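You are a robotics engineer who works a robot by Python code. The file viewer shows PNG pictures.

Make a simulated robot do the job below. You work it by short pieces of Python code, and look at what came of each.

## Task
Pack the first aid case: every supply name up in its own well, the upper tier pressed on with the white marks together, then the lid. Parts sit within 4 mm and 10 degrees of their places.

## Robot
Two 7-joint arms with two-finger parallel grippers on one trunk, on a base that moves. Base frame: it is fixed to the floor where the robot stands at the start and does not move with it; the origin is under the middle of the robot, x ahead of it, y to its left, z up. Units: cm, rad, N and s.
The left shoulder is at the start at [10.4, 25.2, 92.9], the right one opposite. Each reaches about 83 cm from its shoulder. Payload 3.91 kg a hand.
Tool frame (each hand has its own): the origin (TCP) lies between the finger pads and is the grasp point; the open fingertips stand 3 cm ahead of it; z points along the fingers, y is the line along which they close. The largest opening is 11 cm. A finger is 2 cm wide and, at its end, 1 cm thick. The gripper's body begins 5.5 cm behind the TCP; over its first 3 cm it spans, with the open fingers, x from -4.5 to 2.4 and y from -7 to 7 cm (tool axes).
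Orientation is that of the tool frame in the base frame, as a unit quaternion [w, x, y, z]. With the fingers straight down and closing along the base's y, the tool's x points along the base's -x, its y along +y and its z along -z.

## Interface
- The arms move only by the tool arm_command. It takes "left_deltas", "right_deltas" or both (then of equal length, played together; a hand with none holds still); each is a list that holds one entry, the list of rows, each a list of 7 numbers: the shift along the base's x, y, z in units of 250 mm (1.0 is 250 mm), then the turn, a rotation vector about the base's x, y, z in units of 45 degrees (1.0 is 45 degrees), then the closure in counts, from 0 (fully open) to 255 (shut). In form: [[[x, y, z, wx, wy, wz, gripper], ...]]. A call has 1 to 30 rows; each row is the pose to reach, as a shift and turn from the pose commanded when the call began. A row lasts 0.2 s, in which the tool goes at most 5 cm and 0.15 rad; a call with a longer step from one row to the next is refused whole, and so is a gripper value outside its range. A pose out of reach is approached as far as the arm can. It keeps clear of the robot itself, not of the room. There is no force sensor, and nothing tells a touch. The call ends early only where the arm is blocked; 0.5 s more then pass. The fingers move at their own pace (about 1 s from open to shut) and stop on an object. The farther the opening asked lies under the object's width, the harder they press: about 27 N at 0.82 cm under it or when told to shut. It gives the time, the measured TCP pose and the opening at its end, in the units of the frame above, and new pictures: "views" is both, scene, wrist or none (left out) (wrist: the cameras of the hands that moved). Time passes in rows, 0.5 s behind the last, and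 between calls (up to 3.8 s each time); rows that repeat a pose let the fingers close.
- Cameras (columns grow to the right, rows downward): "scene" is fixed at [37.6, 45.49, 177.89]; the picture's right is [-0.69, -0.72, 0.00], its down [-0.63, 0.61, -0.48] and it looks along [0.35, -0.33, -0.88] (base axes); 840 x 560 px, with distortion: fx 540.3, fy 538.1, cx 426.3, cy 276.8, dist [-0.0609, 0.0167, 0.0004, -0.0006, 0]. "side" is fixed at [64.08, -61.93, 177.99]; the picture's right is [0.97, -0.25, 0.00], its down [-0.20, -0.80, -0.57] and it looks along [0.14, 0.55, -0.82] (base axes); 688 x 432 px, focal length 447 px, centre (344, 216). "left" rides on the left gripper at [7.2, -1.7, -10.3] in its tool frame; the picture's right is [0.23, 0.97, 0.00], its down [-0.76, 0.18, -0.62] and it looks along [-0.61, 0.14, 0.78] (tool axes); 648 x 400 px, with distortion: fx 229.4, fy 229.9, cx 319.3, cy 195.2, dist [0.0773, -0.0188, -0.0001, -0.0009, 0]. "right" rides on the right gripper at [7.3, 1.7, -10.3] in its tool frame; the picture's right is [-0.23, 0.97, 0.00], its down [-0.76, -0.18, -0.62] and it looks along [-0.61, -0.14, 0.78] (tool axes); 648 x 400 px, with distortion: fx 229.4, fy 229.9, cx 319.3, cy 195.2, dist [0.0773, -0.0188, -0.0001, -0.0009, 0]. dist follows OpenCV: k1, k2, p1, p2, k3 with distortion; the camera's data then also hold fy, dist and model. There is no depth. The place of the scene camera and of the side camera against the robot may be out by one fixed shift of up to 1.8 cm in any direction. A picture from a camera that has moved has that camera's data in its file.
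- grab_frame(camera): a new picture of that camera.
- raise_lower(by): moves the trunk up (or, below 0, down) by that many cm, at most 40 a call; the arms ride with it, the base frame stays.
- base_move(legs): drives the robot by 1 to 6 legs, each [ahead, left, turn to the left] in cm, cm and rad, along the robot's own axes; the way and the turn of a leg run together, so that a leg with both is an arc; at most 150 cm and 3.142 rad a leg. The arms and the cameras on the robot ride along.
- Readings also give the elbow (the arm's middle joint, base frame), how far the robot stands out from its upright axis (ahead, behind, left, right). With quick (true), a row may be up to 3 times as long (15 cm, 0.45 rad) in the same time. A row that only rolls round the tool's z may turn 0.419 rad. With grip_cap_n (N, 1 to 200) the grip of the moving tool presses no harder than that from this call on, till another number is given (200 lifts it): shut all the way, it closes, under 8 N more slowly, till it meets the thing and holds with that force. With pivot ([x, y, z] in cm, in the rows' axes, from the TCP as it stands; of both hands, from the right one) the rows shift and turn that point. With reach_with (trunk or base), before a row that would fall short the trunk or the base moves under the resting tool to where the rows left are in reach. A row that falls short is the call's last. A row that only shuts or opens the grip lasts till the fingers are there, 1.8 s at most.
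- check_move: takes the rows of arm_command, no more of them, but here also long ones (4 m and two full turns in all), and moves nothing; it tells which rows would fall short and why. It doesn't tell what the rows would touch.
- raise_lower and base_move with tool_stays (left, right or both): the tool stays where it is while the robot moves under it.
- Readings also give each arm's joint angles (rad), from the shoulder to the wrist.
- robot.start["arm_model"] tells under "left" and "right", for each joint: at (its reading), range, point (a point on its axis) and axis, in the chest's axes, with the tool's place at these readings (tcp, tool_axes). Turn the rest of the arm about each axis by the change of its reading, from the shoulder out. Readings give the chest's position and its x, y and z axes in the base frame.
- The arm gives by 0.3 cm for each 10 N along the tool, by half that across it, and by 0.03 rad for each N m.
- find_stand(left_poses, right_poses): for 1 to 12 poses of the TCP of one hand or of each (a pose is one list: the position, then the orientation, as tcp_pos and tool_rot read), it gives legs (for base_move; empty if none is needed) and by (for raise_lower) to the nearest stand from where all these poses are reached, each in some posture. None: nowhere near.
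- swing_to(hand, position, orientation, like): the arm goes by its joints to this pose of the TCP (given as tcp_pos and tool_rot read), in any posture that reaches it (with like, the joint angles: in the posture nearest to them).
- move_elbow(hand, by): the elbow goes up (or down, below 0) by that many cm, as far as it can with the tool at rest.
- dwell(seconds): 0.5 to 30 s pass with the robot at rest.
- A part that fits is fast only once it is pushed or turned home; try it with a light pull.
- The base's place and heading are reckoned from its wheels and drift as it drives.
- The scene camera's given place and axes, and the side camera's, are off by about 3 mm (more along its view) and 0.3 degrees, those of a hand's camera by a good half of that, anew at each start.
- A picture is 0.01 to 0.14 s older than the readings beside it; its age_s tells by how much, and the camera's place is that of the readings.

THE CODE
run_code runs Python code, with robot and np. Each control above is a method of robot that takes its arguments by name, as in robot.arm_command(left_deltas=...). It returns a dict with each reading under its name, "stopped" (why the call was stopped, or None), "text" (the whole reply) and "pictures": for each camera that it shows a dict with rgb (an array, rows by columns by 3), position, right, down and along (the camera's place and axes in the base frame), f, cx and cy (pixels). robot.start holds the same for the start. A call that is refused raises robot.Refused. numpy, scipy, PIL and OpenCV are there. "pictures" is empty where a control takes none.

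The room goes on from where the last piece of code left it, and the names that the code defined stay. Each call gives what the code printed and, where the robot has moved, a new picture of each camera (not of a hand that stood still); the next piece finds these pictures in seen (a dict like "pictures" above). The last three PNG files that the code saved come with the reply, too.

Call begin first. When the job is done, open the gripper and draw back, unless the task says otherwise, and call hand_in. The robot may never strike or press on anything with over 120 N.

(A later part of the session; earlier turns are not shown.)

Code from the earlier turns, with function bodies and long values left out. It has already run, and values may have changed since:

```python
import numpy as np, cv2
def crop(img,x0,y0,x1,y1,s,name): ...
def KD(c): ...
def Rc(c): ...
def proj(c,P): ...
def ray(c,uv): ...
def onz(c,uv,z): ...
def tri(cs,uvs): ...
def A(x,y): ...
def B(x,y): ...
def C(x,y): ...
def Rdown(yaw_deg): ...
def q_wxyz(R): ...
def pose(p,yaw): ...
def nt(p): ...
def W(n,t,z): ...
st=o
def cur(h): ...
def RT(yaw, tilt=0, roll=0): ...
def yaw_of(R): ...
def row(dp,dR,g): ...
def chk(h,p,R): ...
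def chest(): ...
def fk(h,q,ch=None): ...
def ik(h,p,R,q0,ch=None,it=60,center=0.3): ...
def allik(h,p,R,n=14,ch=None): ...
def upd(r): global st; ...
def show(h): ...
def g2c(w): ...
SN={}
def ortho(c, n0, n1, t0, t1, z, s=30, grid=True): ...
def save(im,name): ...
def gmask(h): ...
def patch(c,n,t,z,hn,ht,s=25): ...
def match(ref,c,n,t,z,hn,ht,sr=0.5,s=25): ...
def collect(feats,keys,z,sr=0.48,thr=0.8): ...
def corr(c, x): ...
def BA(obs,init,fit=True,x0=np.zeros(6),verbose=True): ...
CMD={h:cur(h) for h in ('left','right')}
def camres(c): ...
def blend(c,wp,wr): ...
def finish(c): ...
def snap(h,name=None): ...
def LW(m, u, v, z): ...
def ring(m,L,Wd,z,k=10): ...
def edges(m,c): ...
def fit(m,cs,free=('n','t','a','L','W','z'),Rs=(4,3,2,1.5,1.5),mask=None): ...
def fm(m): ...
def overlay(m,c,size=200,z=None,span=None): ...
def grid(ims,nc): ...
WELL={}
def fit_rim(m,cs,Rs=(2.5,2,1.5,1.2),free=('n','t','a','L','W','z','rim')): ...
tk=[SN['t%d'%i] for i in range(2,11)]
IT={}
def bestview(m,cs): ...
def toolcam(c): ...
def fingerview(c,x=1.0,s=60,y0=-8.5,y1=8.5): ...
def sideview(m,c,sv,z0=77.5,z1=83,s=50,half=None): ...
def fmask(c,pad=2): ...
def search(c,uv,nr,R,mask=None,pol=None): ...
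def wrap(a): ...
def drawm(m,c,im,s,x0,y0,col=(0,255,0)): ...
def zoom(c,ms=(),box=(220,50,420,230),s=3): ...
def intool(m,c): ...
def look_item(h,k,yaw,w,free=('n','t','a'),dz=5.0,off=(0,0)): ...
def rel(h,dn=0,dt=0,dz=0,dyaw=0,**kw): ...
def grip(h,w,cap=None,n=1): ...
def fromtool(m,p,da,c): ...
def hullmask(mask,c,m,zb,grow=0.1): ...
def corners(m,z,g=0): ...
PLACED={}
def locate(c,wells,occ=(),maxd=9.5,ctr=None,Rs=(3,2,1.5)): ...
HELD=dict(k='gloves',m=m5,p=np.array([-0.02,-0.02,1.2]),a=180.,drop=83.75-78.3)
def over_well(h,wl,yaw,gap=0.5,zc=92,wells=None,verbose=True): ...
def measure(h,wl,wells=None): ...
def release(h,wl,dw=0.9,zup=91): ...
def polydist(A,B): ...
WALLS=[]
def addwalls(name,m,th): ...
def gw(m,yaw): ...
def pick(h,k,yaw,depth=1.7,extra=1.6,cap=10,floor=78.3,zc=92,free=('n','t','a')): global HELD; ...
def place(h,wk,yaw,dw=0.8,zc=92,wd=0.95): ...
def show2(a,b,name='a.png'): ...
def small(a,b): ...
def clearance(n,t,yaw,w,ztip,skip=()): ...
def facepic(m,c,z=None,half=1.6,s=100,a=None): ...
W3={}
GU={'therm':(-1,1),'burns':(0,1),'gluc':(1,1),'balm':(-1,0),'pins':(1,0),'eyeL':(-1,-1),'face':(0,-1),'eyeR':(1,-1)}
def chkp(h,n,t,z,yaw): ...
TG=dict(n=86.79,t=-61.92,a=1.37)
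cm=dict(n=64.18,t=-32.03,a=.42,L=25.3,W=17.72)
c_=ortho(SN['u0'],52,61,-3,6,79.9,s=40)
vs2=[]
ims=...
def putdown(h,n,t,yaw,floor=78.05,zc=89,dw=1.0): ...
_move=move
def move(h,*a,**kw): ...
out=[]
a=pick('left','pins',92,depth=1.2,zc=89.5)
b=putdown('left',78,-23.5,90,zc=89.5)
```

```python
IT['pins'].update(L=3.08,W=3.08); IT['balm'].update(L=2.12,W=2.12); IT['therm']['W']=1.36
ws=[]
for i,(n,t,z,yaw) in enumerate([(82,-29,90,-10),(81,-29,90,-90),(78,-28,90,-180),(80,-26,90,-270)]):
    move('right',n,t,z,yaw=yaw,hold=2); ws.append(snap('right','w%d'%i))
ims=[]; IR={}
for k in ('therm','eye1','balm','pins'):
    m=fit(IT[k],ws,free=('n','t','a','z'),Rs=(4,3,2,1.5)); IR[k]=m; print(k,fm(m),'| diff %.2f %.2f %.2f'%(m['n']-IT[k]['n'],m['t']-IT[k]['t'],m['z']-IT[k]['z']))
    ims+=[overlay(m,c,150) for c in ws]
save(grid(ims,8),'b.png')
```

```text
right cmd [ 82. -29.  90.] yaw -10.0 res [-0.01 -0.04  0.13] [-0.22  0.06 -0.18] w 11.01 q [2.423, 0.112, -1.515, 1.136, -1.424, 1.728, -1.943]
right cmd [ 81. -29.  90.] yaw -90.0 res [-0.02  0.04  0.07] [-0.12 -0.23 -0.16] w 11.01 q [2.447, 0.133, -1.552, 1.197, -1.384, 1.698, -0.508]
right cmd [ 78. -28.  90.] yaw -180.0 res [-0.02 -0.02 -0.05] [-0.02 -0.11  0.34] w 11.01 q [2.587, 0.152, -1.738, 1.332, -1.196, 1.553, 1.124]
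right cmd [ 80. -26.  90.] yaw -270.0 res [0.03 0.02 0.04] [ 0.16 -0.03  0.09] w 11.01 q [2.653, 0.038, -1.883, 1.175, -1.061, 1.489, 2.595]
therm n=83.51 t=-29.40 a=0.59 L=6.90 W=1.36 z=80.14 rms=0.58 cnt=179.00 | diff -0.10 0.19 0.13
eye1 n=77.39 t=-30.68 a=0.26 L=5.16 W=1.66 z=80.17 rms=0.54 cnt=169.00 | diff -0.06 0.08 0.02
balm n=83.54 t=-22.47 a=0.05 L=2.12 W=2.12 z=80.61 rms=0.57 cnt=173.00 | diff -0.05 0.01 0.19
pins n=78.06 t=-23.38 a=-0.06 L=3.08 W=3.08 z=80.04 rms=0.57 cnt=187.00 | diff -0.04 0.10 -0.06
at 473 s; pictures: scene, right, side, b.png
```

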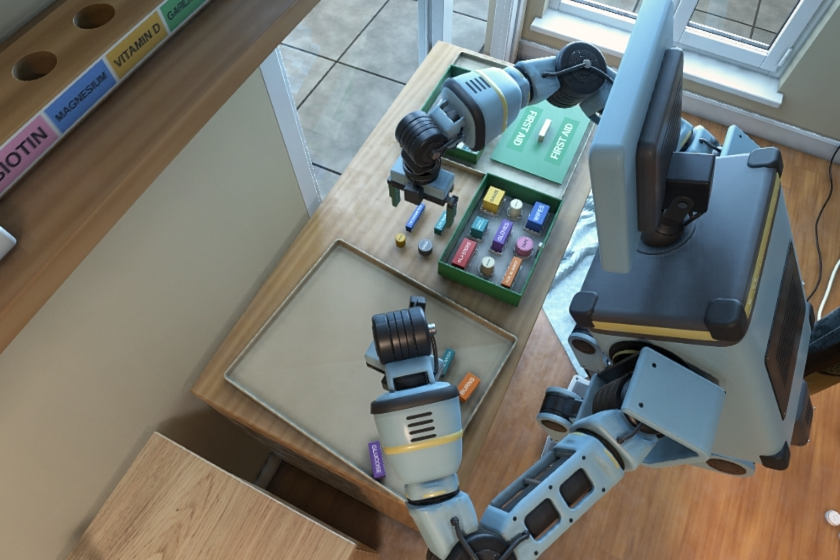

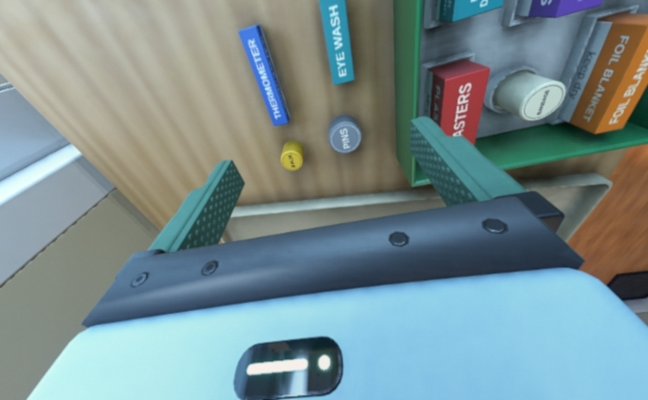

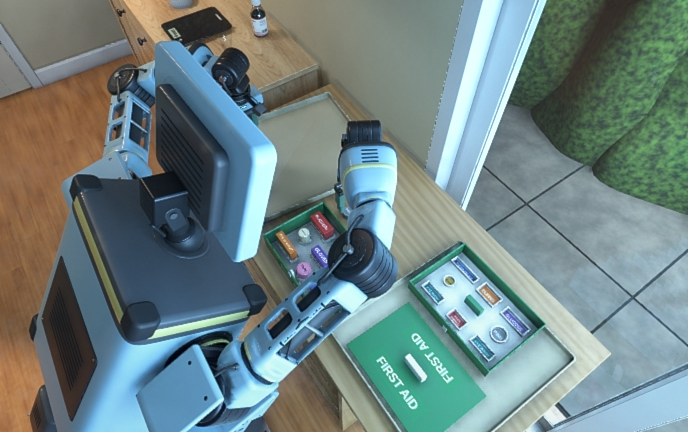

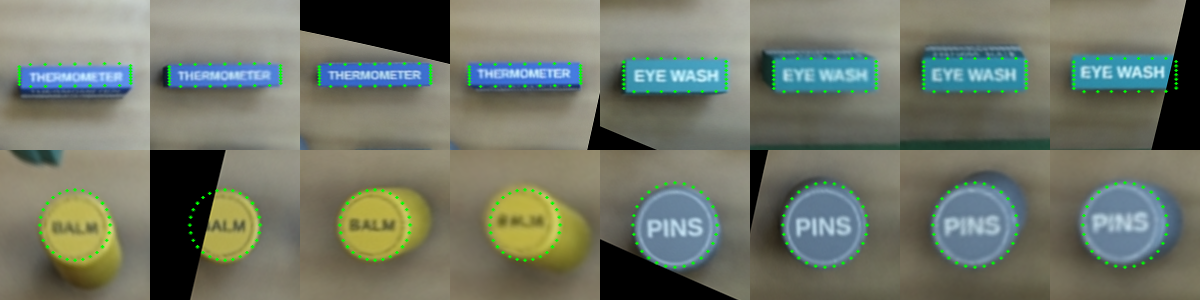

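```python
for k,m in IR.items(): IT[k].update(n=m['n'],t=m['t'],z=IT[k]['z']+0.07,a=m['a'])
out=[]
a=pick('right','eye1',-89.7,depth=1.0,floor=78.12,zc=89.5); b=place('right','u_eyeR',-88.6,dw=0.7,zc=89.5,wd=0.85); out.append(small(a,b)); save(np.hstack([a[:450],b[:450]]),'a.png')
```

```text
clearance [(1.25, 'casewall'), (1.74, 'casewall')]
look [ 0.12 -0.06] 0.6 rms 0.22 45
at grip [-0.03 -0.03  1.88] 89.9
held eye1 width 1.68 1.68 expected 1.66 [-0.05 -0.04  1.92] 89.8 rms 0.42 25
clearance [(1.09, 'tierwall'), (3.15, 'tierwall')] yaw -88.6 text 1
inhand [-0.06 -0.03  1.92] 0.07 | err cmd [-0.01  0.02] read [0.01 0.12] vis [0.04 0.06] cnt 68 rms 0.53 dyaw 0.30 bottom 80.65
inhand [-0.05 -0.02  1.92] 0.65 | err cmd [-0.03 -0.03] read [0.09 0.02] vis [0.01 0.04] cnt 55 rms 0.60 dyaw -0.21 bottom 79.22
placed eye1 off -0.04 -0.03 1.4 rms 0.51 z 81.28
at 497 s; pictures: scene, right, side, a.png
```

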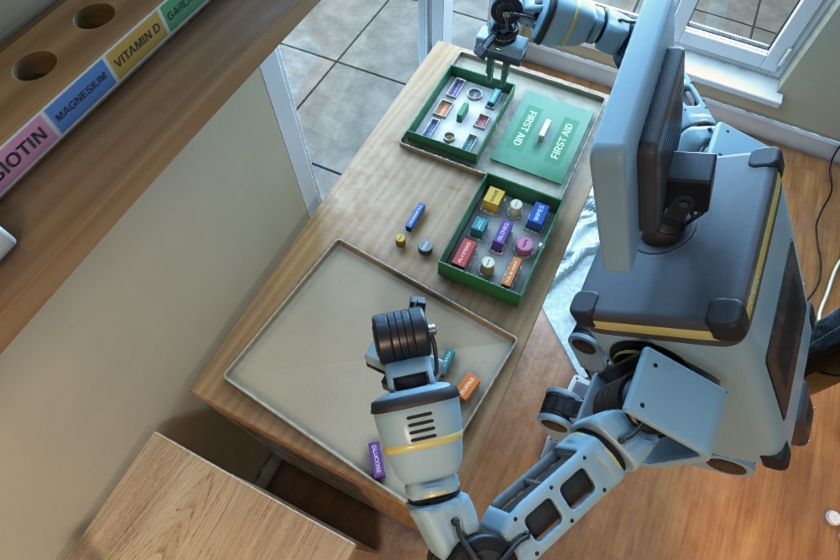

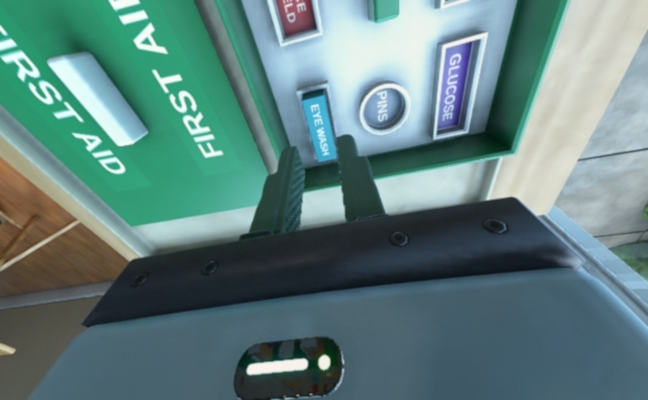

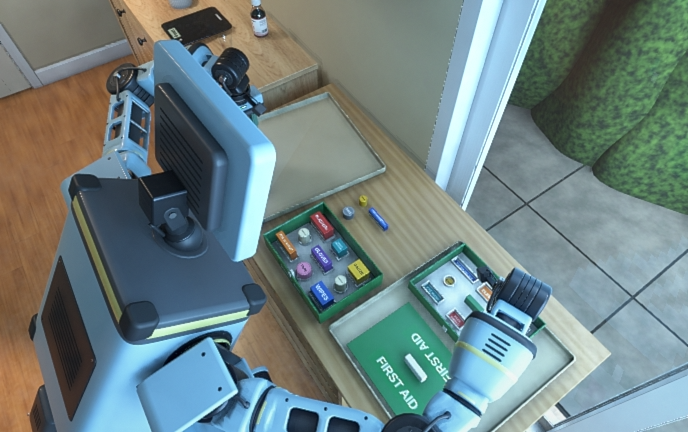

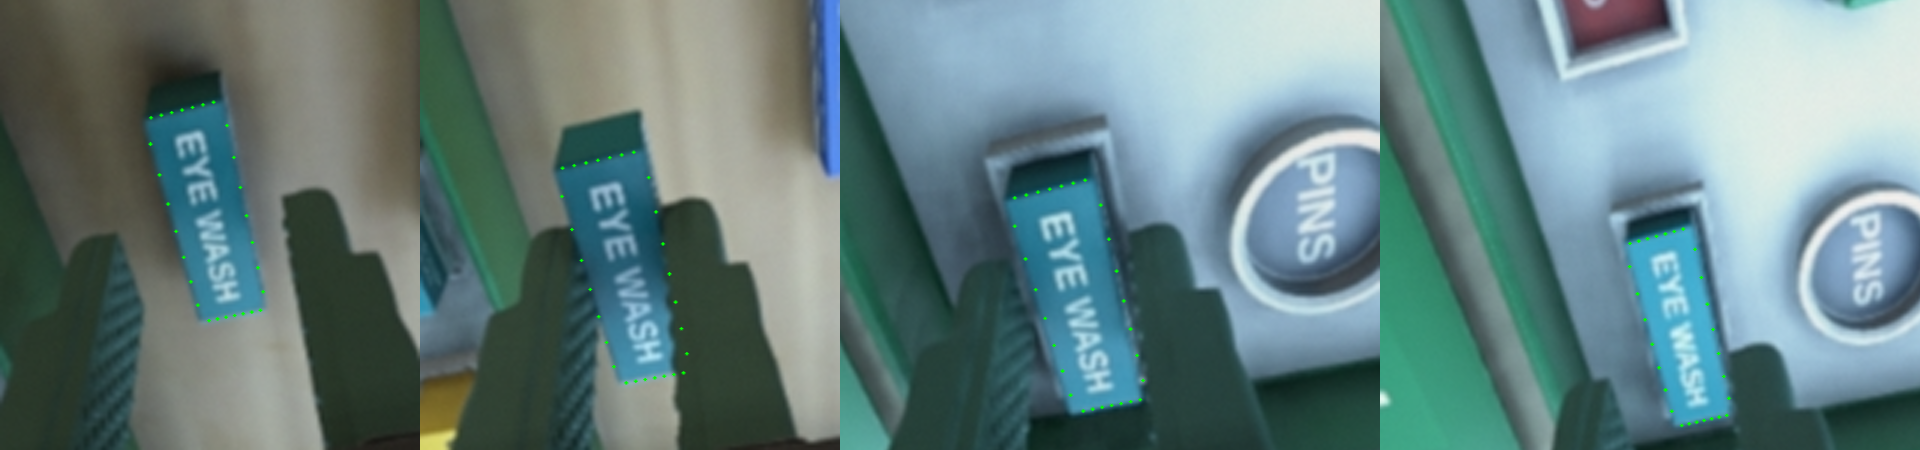

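```python
out=[]
a=pick('right','pins',-90,depth=1.0,extra=1.3,floor=78.12,zc=89.5); b=place('right','u_pins',-88.6,dw=0.7,zc=89.5,wd=0.85); out.append(small(a,b)); save(np.vstack(out),'a.png')
a=pick('right','balm',-90,depth=1.2,floor=78.12,zc=89.5); b=place('right','u_balm',-88.6,dw=0.7,zc=89.5,wd=0.85); out.append(small(a,b)); save(np.vstack(out),'a.png')
a=pick('right','therm',-89.4,depth=0.95,floor=78.12,zc=89.5); b=place('right','u_therm',-88.6,dw=0.7,zc=89,wd=0.85); out.append(small(a,b)); save(np.vstack(out),'a.png')
move('right',80,-64,92,quiet=True)
```

```text
clearance [(1.25, 'balm'), (1.42, 'casewall')]
look [0.02 0.07] 0.0 rms 0.61 49
at grip [0.09 0.04 2.1 ] 89.8
held pins width 3.06 3.06 expected 3.08 [ 0.04 -0.1   2.11] 89.9 rms 0.48 22
clearance [(1.5, 'eye1'), (3.15, 'tierwall')] yaw -88.6 text 1
inhand [ 0.07 -0.05  2.11] 0.0 | err cmd [-0.    0.02] read [0.03 0.04] vis [-0.05  0.08] cnt 54 rms 0.31 dyaw 0.19 bottom 80.39
inhand [ 0.05 -0.02  2.11] 0.0 | err cmd [ 0.02 -0.03] read [ 0.02 -0.  ] vis [0.05 0.03] cnt 39 rms 0.43 dyaw 0.28 bottom 79.57
placed pins off 0.01 -0.00 0.0 rms 0.72 z 81.22
clearance [(2.73, 'therm'), (2.77, 'therm')]
look [0.01 0.04] 0.0 rms 0.29 50
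at grip [0.01 0.01 1.89] 89.9
held balm width 2.1 2.1 expected 2.12 [ 0.04 -0.09  1.9 ] 90.1 rms 0.39 21
clearance [(3.15, 'tierwall'), (3.15, 'tierwall')] yaw -88.6 text 1
inhand [ 0.04 -0.1   1.9 ] 0.0 | err cmd [-0.   -0.01] read [ 0.01 -0.01] vis [-0.07  0.09] cnt 86 rms 0.43 dyaw 0.11 bottom 80.50
inhand [ 0.04 -0.1   1.9 ] 0.0 | err cmd [ 0.05 -0.08] read [ 0.14 -0.02] vis [0.08 0.05] cnt 82 rms 0.41 dyaw 0.03 bottom 80.56
inhand [ 0.04 -0.1   1.9 ] 0.0 | err cmd [-0.01 -0.12] read [ 0.01 -0.06] vis [-0.01  0.  ] cnt 84 rms 0.34 dyaw 0.09 bottom 80.68
inhand [ 0.04 -0.09  1.9 ] 0.0 | err cmd [-0.   -0.12] read [ 0.04 -0.08] vis [-0.02 -0.05] cnt 70 rms 0.55 dyaw -0.00 bottom 79.29
placed balm off -0.05 0.10 0.0 rms 0.65 z 81.54
clearance [(7.54, 'casewall'), (8.03, 'casewall')]
look [-0.03  0.07] 0.2 rms 0.24 45
at grip [ 0.05 -0.11  2.03] 89.7
held therm width 1.33 1.33 expected 1.36 [ 0.02 -0.03  2.06] 90.0 rms 0.34 25
clearance [(1.26, 'tierwall'), (2.17, 'balm')] yaw -88.6 text 1
inhand [ 0.03 -0.03  2.06] 0.29 | err cmd [0.01 0.03] read [-0.03 -0.01] vis [-0.01  0.12] cnt 16 rms 0.09 dyaw -0.26 bottom 80.59
inhand [ 0.04 -0.03  2.06] 0.4 | err cmd [ 0.01 -0.07] read [-0.08 -0.05] vis [-0.04 -0.03] cnt 13 rms 0.19 dyaw -0.19 bottom 80.60
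inhand [ 0.03 -0.06  2.06] 0.3 | err cmd [ 0.03 -0.06] read [-0.15 -0.03] vis [-0.02 -0.06] cnt 7 rms 0.13 dyaw 0.20 bottom 79.33
placed therm off -0.03 0.07 0.2 rms 0.65 z 81.14
at 561 s; pictures: scene, right, side, a.png
```

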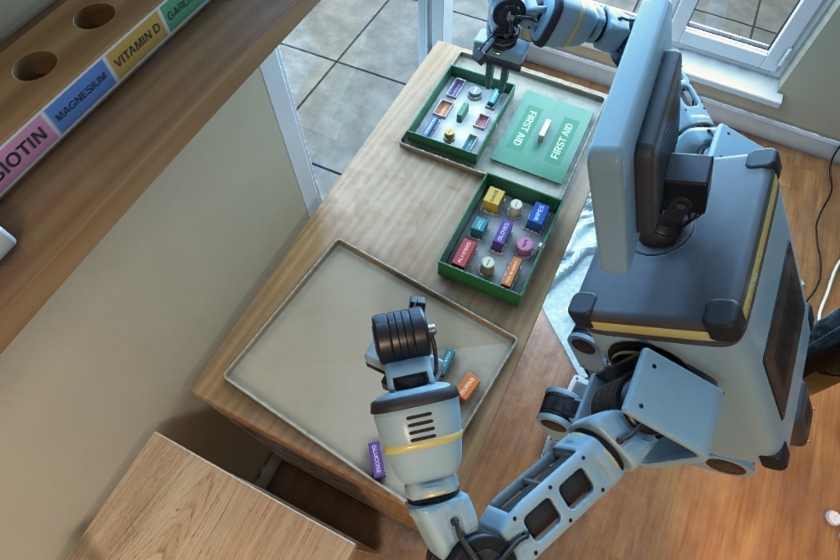

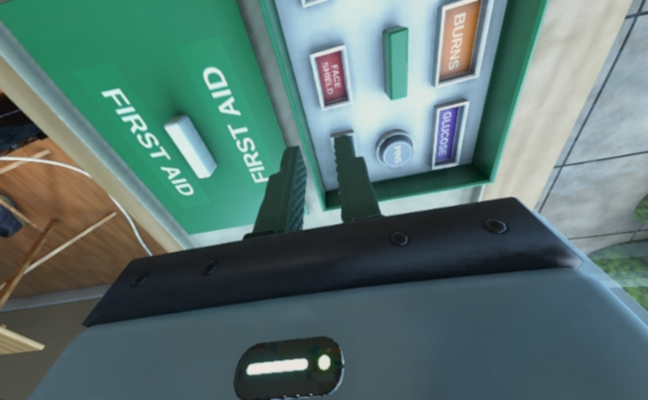

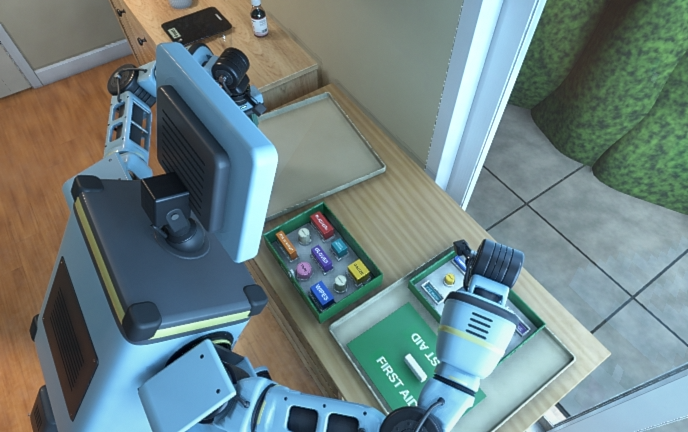

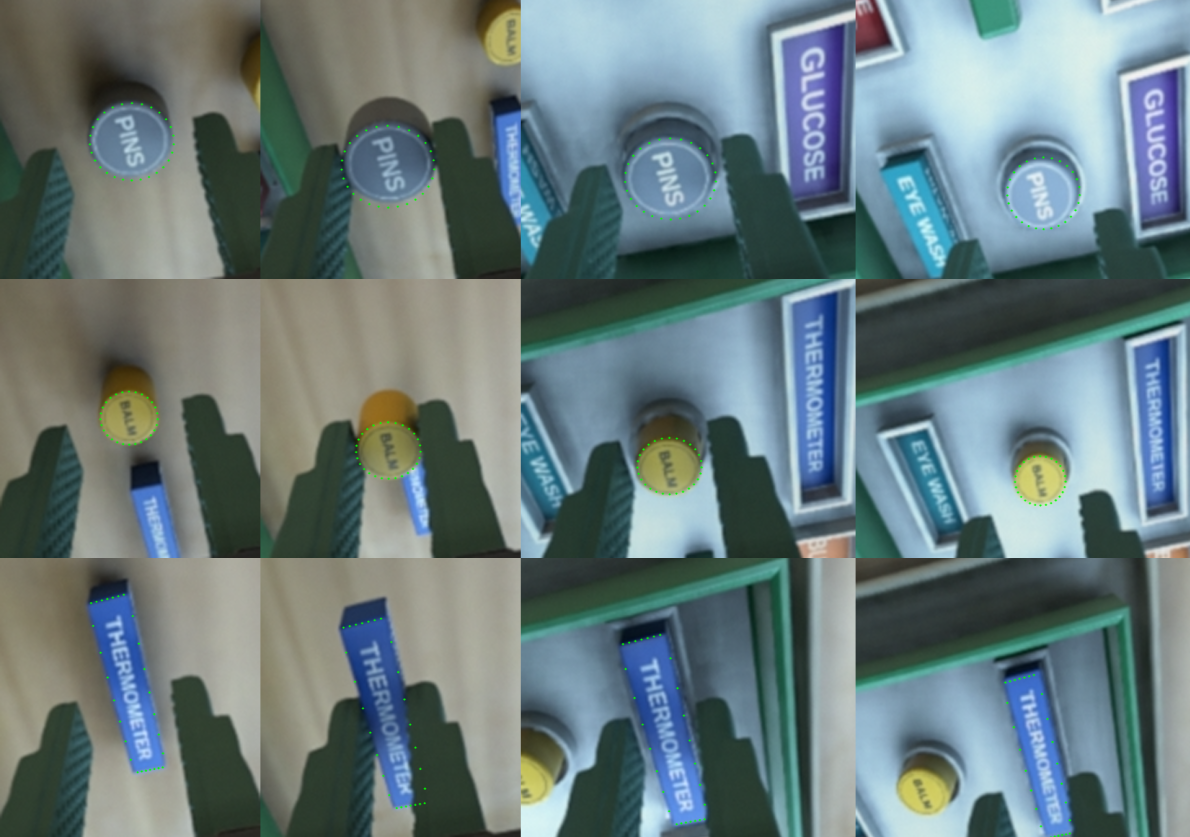

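```python
out=[]
a=pick('left','gluc',129.4,depth=1.1,extra=1.0,zc=89.5); b=putdown('left',83.5,-30,90); out.append(small(a,b)); save(np.vstack(out),'a.png')
a=pick('left','face',27.1,depth=1.2,zc=89.5); b=putdown('left',83.7,-22.5,90); out.append(small(a,b)); save(np.vstack(out),'a.png')
```

```text
clearance [(0.45, 'trayL'), (3.19, 'trayL')]
look [0.01 0.03] 0.1 rms 0.25 44
at grip [0.03 0.05 1.93] 89.7
held gluc width 1.92 1.92 expected 1.88 [ 0.06 -0.    1.95] 90.4 rms 0.41 28
clearance [(7.54, 'casewall'), (8.03, 'casewall')] text -180
down gluc n=83.49 t=-30.10 a=180.41 L=6.06 W=1.88 z=80.04 rms=0.35 cnt=90.00
clearance [(3.38, 'trayN'), (5.96, 'trayN')]
look [-0.12  0.08] 0.3 rms 0.17 45
at grip [0.25 0.02 1.74] -90.1
held face width 2.14 2.14 expected 2.17 [-0.02 -0.04  1.84] -90.1 rms 0.23 22
clearance [(3.59, 'gluc'), (3.66, 'gluc')] text 0
down face n=83.84 t=-22.59 a=0.85 L=3.77 W=2.17 z=80.20 rms=0.27 cnt=90.00
at 603 s; pictures: scene, left, side, a.png
```

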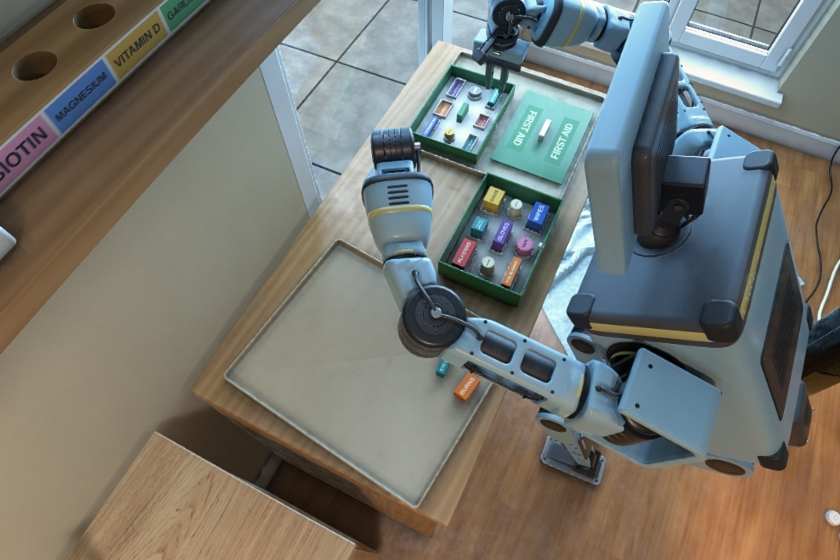

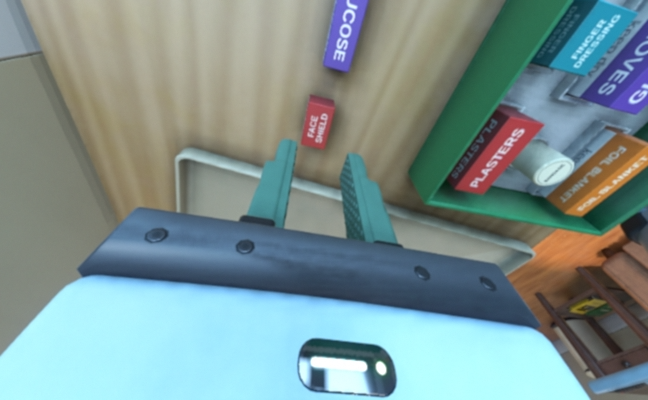

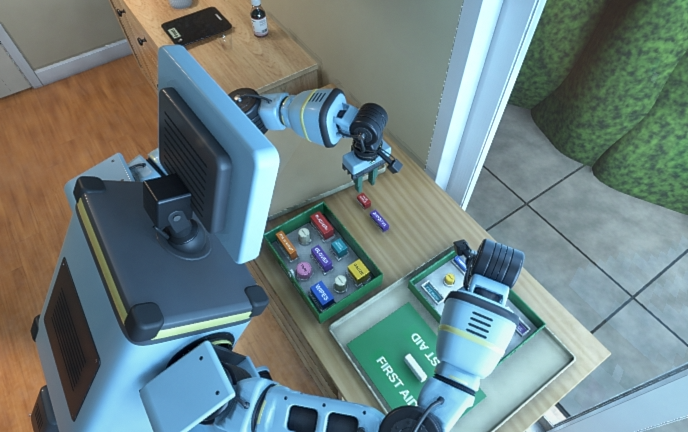

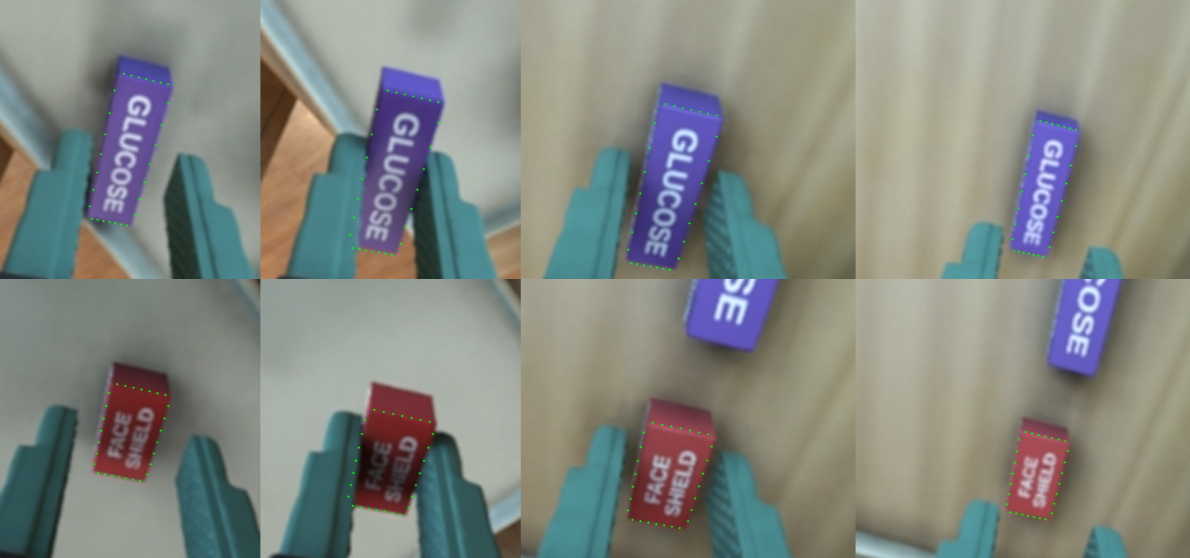

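```python
out=[]
a=pick('left','eye2',90.9,depth=1.2,zc=89.5); b=putdown('left',77.5,-31,90,zc=89.5); out.append(small(a,b)); save(np.vstack(out),'a.png')
IT['burns'].update(L=4.8)
a=pick('left','burns',169.7,depth=1.2,zc=89.5); b=putdown('left',78,-22.8,180,zc=89.5); out.append(small(a,b)); save(np.vstack(out),'a.png')
move('left',68,8,92,yaw=90,quiet=True)
```

```text
clearance [(1.93, 'burns'), (6.08, 'burns')]
look [0.1  0.07] -0.4 rms 0.33 45
at grip [-0.1   0.04  1.94] -90.2
held eye2 width 1.66 1.66 expected 1.64 [-0.06 -0.02  1.93] -90.2 rms 0.57 24
clearance [(1.66, 'casewall'), (2.15, 'casewall')] text 0
down eye2 n=77.64 t=-31.17 a=0.63 L=5.22 W=1.64 z=80.27 rms=0.36 cnt=89.00
clearance [(1.79, 'trayN'), (2.38, 'trayN')]
look [0.06 0.03] -1.2 rms 0.44 50
at grip [-0.05  0.    1.98] -179.8
held burns width 4.77 4.77 expected 4.80 [-0.04  0.06  1.95] -179.6 rms 0.50 23
clearance [(1.89, 'eye2'), (3.55, 'gluc')] text 0
down burns n=78.03 t=-22.75 a=0.27 L=4.80 W=2.66 z=80.16 rms=0.45 cnt=92.00
at 647 s; pictures: scene, left, side, a.png
```

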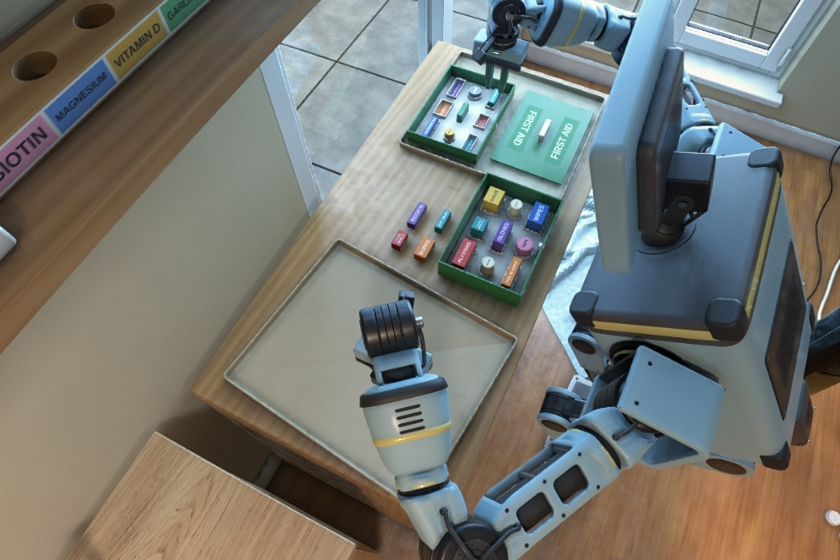

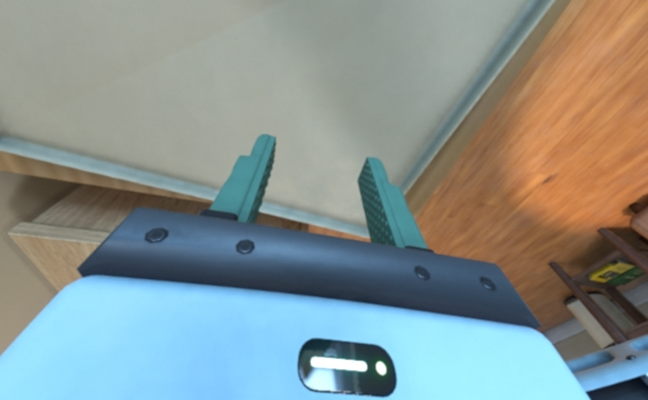

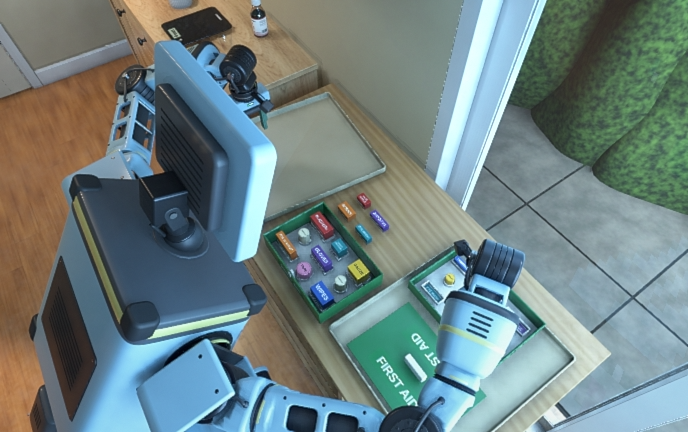

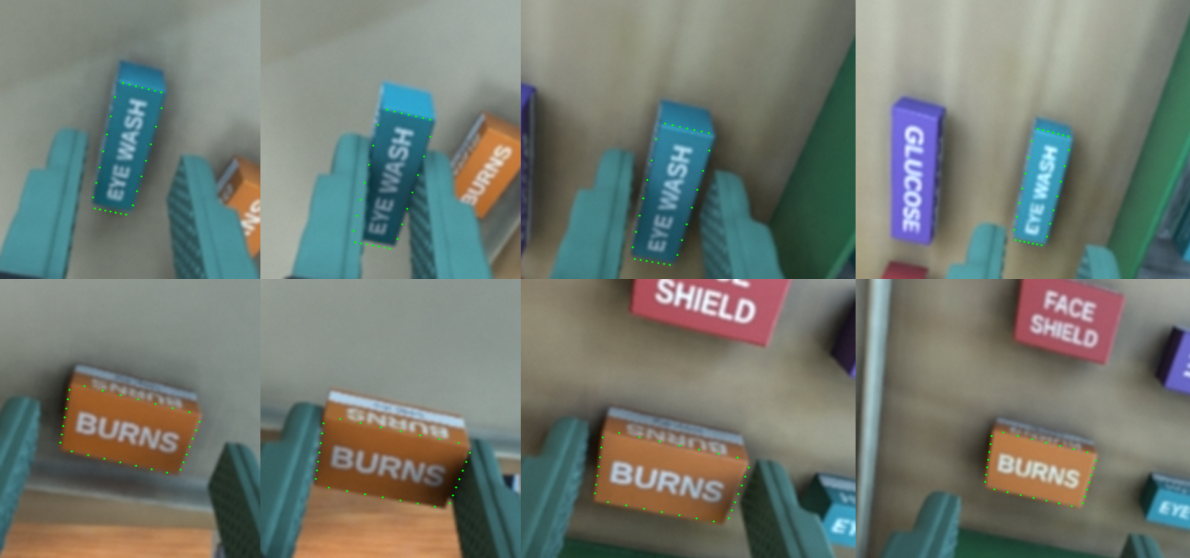

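```python
for k in ('gluc','face','eye2','burns'): IT[k]['z']+=0.07; IT[k]['n']-=0.06; IT[k]['t']+=0.08
IT['eye2'].update(z=80.25,L=5.17)
out=[]
a=pick('right','eye2',-89.4,depth=1.0,floor=78.12,zc=89.5); b=place('right','u_eyeL',-88.6,dw=0.7,zc=89.5,wd=0.85); out.append(small(a,b)); save(np.vstack(out),'a.png')
a=pick('right','burns',-89.7,depth=1.0,extra=1.4,floor=78.12,zc=89.5); b=place('right','u_burns',-88.6,dw=0.7,zc=89,wd=0.85); out.append(small(a,b)); save(np.vstack(out),'a.png')
```

```text
clearance [(1.45, 'casewall'), (1.94, 'casewall')]
look [0.02 0.12] 0.5 rms 0.33 45
at grip [-0.05  0.    2.07] 89.9
held eye2 width 1.66 1.66 expected 1.64 [-0.08 -0.06  2.07] 89.4 rms 0.41 25
clearance [(1.1, 'tierwall'), (1.92, 'balm')] yaw -88.6 text 1
inhand [-0.07 -0.05  2.07] -0.17 | err cmd [-0.03  0.01] read [-0.11 -0.01] vis [-0.14  0.09] cnt 18 rms 0.10 dyaw -0.07 bottom 80.53
inhand [-0.07 -0.05  2.07] -0.24 | err cmd [ 0.09 -0.07] read [-0.02 -0.04] vis [-0.01  0.04] cnt 22 rms 0.21 dyaw -0.04 bottom 80.49
inhand [-0.06 -0.05  2.07] -0.18 | err cmd [ 0.09 -0.09] read [ 0.03 -0.09] vis [ 0.12 -0.19] cnt 3 rms 0.10 dyaw -0.16 bottom 79.42
placed eye2 off -0.08 0.09 0.3 rms 0.33 z 81.3
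clearance [(1.49, 'casewall'), (1.7, 'face')]
look [-0.01  0.01] 0.4 rms 0.13 45
at grip [ 0.08 -0.01  1.96] 90.1
held burns width 2.64 2.64 expected 2.66 [0.08 0.   2.01] 90.9 rms 0.51 27
clearance [(0.61, 'tierwall'), (1.88, 'handle')] yaw -88.6 text 1
inhand [ 0.1  -0.02  2.01] 0.32 | err cmd [-0.02 -0.01] read [-0.08  0.05] vis [-0.1   0.11] cnt 32 rms 0.54 dyaw -0.05 bottom 80.49
inhand [ 0.1  -0.01  2.01] 0.2 | err cmd [ 0.06 -0.1 ] read [ 0.03 -0.13] vis [ 0.04 -0.11] cnt 13 rms 0.40 dyaw 0.04 bottom 80.59
inhand [ 0.1  -0.02  2.01] 0.19 | err cmd [ 0.03 -0.02] read [0.02 0.03] vis [-0.02  0.07] cnt 33 rms 0.68 dyaw 0.06 bottom 80.59
inhand [ 0.09 -0.03  2.01] 0.49 | err cmd [ 0.04 -0.06] read [ 0.09 -0.03] vis [-0.03  0.16] cnt 22 rms 0.70 dyaw 0.01 bottom 79.28
placed burns off 0.06 -0.01 0.3 rms 0.40 z 81.28
at 690 s; pictures: scene, right, side, a.png
```

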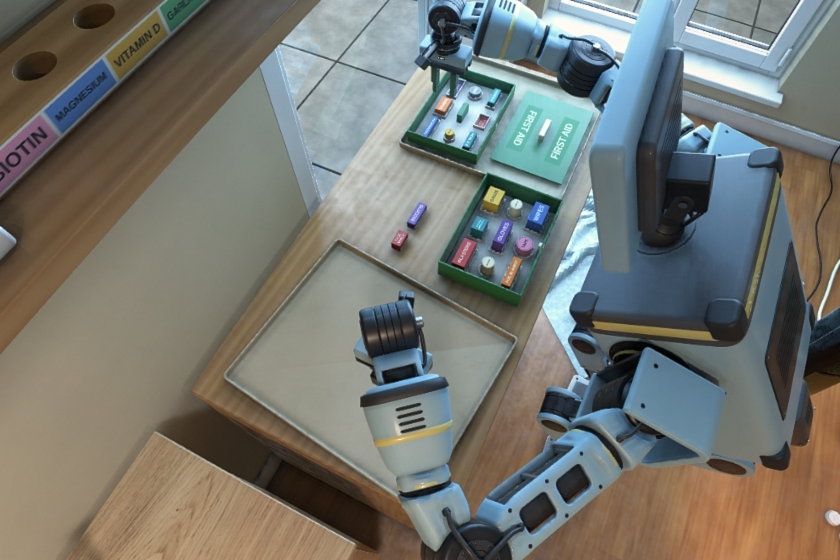

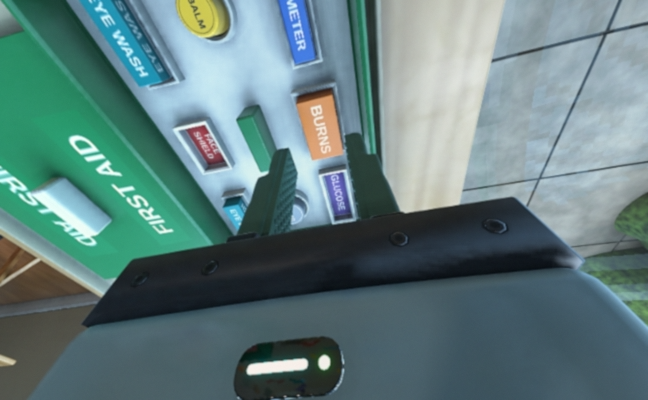

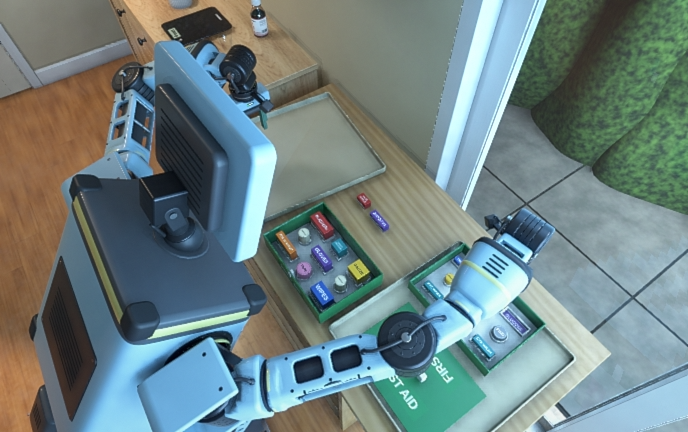

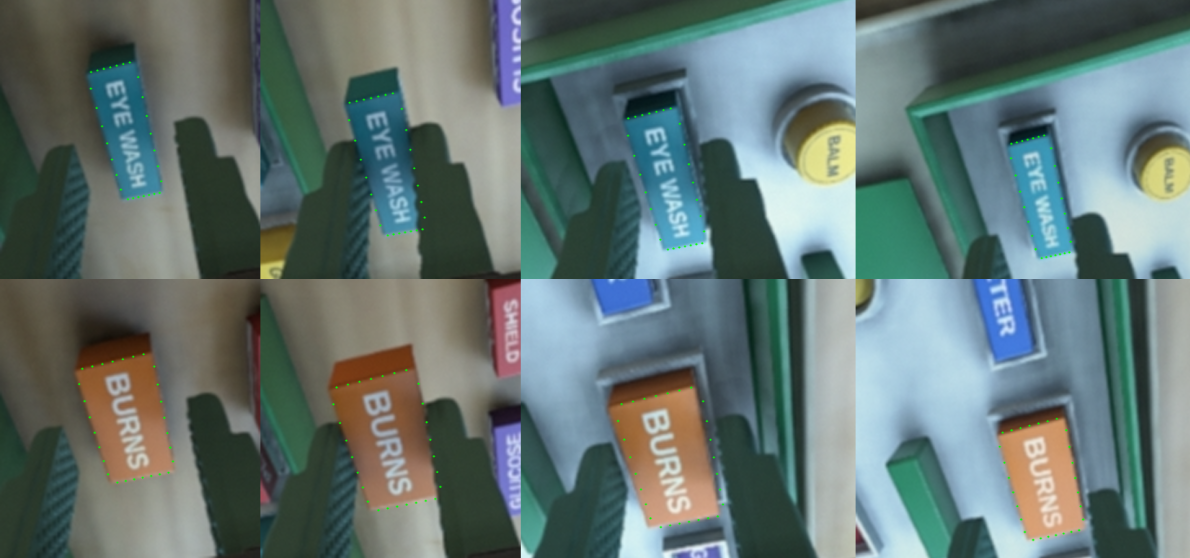

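```python
out=[]
a=pick('right','face',-89.2,depth=1.0,floor=78.12,zc=89.5); b=place('right','u_face',-88.6,dw=0.7,zc=89.5,wd=0.85); out.append(small(a,b)); save(np.vstack(out),'a.png')
a=pick('right','gluc',-269.6,depth=0.95,floor=78.12,zc=89.5)
move('right',86,-60,88.5,yaw=-88.6,quiet=True)
b=place('right','u_gluc',-88.6,dw=0.7,zc=87.8,wd=0.85); out.append(small(a,b)); save(np.vstack(out),'a.png')
```

```text
clearance [(3.5, 'gluc'), (3.74, 'gluc')]
look [0.01 0.03] -0.1 rms 0.25 45
at grip [-0.06  0.    2.15] 90.1
held face width 2.15 2.15 expected 2.17 [-0.04 -0.04  2.14] 88.5 rms 0.46 24
clearance [(0.85, 'tierwall'), (2.12, 'handle')] yaw -88.6 text 1
inhand [-0.07 -0.01  2.14] 0.32 | err cmd [-0.01 -0.01] read [-0.07 -0.06] vis [-0.01  0.08] cnt 23 rms 0.22 dyaw 0.14 bottom 80.60
inhand [-0.06 -0.02  2.14] 0.3 | err cmd [-0.   -0.06] read [-0.06 -0.1 ] vis [ 0.03 -0.1 ] cnt 4 rms 0.07 dyaw 0.12 bottom 79.32
placed face off 0.02 0.06 0.6 rms 0.53 z 81.32
clearance [(7.19, 'casewall'), (7.68, 'casewall')]
look [-0.04 -0.03] -0.2 rms 0.18 45
at grip [0.17 0.01 2.1 ] 89.8
held gluc width 1.85 1.85 expected 1.88 [-0.02 -0.05  2.14] 90.4 rms 0.51 28
clearance [(1.0, 'tierwall'), (1.38, 'pins')] yaw -88.6 text 1
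inhand [ 0.01 -0.04  2.14] 0.24 | err cmd [0.02 0.01] read [0.19 0.11] vis [0.05 0.1 ] cnt 22 rms 0.40 dyaw -0.33 bottom 80.55
inhand [ 0.01 -0.04  2.14] 0.34 | err cmd [-0.01 -0.07] read [-0.04 -0.01] vis [-0.21  0.05] cnt 22 rms 0.45 dyaw -0.22 bottom 80.54
inhand [ 0.01 -0.04  2.14] 0.28 | err cmd [ 0.16 -0.11] read [ 0.11 -0.15] vis [ 0.17 -0.02] cnt 5 rms 0.11 dyaw -0.25 bottom 80.55
inhand [ 0.01 -0.04  2.14] 0.33 | err cmd [ 0.03 -0.09] read [-0.01 -0.14] vis [ 0.02 -0.07] cnt 12 rms 0.13 dyaw -0.38 bottom 80.50
inhand [ 0.01 -0.03  2.14] 0.47 | err cmd [ 0.01 -0.05] read [-0.1  -0.08] vis [-0.09  0.02] cnt 6 rms 0.48 dyaw -0.26 bottom 79.39
placed gluc off 0.03 0.14 0.9 rms 0.27 z 81.16
at 742 s; pictures: scene, right, side, a.png
```

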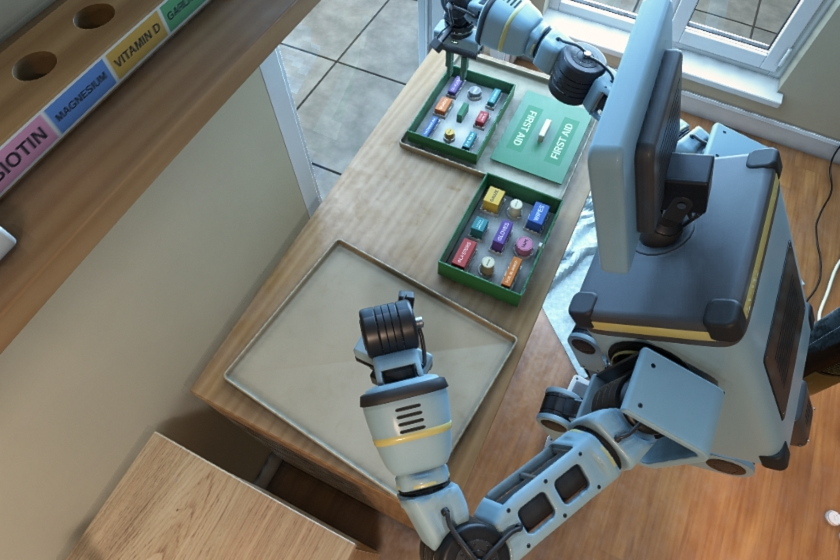

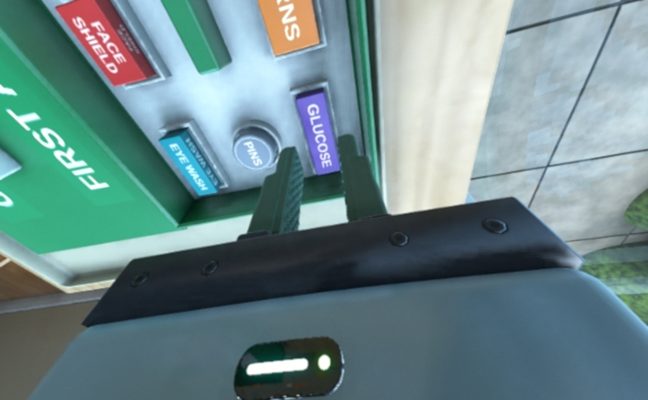

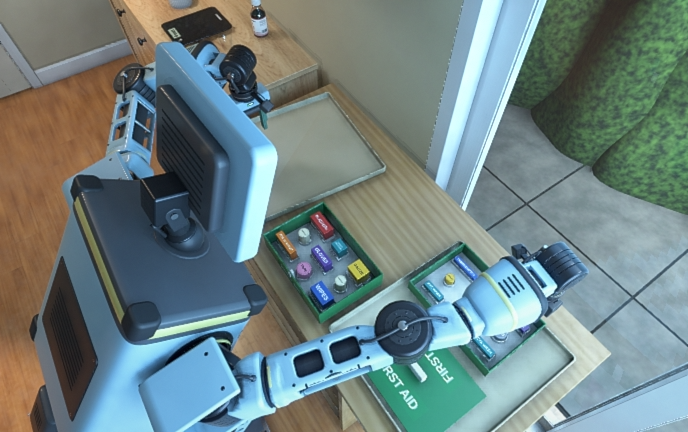

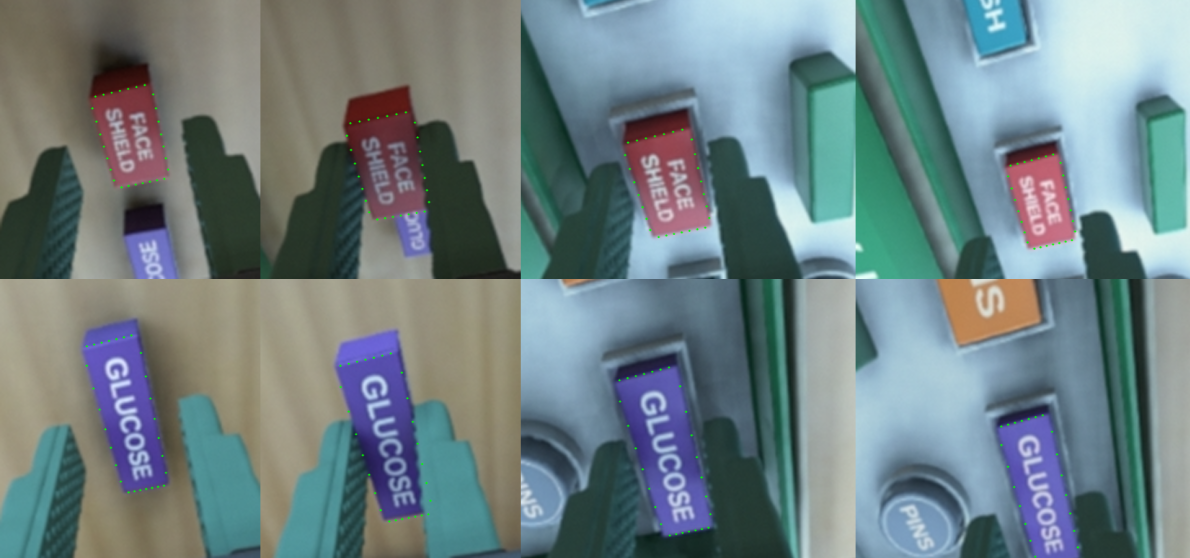

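```python
move('right',87,-65,88,w=11,quiet=True)
xs=[]
for i,(n,t,z,yaw) in enumerate([(86.8,-56,92,-90),(86.8,-66,92,-90),(86,-62,95,-180),(86.8,-58,92,-270),(87,-62,95,-5)]):
    move('right',n,t,z,yaw=yaw,hold=2,quiet=True); xs.append(snap('right','x%d'%i))
uk={'eye1':'u_eyeR','eye2':'u_eyeL','pins':'u_pins','balm':'u_balm','therm':'u_therm','burns':'u_burns','face':'u_face','gluc':'u_gluc'}
for k in uk:
    m=PLACED[k]; f=fit(m,xs,free=('n','t','a','z'),Rs=(2,1.5,1.5)); w=WELL[uk[k]]
    print(k,'off %.2f %.2f %.1f'%(f['n']-w['n'],f['t']-w['t'],f['a']-w['a']),'rise over table %.2f'%(f['z']-IT[k]['z']),'rms %.2f'%f['rms'])
save(np.hstack([ortho(c,76,97,-76,-48,81.3,s=22) for c in (xs[2],xs[4])]),'a.png')
move('right',70,-62,88,yaw=0,hold=2,quiet=True); c1=snap('right','y0')
move('right',86,-41,88,yaw=-90,hold=2,quiet=True); c2=snap('right','y1')
tm=dict(n=86.79,t=-61.92,a=1.37,L=25.3,W=17.72); tm2=dict(tm,a=91.37,L=17.72,W=25.3)
a=sideview(tm,c1,-1,z0=77.5,z1=83.5,s=42,half=14)[:,::1]; b=sideview(tm2,c2,1,z0=77.5,z1=83.5,s=42,half=14)
save(np.vstack([a,b]),'b.png')
```

```text
eye1 off -0.03 0.02 0.8 rise over table 1.24 rms 0.42
eye2 off -0.09 0.07 1.0 rise over table 1.16 rms 0.68
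pins off 0.07 -0.02 0.0 rise over table 0.94 rms 0.65
balm off -0.05 0.05 0.0 rise over table 1.12 rms 0.63
therm off -0.06 0.02 -0.0 rise over table 1.10 rms 0.63
burns off -0.02 -0.01 0.4 rise over table 1.17 rms 0.52
face off 0.03 -0.01 0.3 rise over table 1.13 rms 0.57
gluc off 0.06 0.09 0.9 rise over table 1.05 rms 0.54
at 770 s; pictures: scene, right, side, a.png, b.png
```

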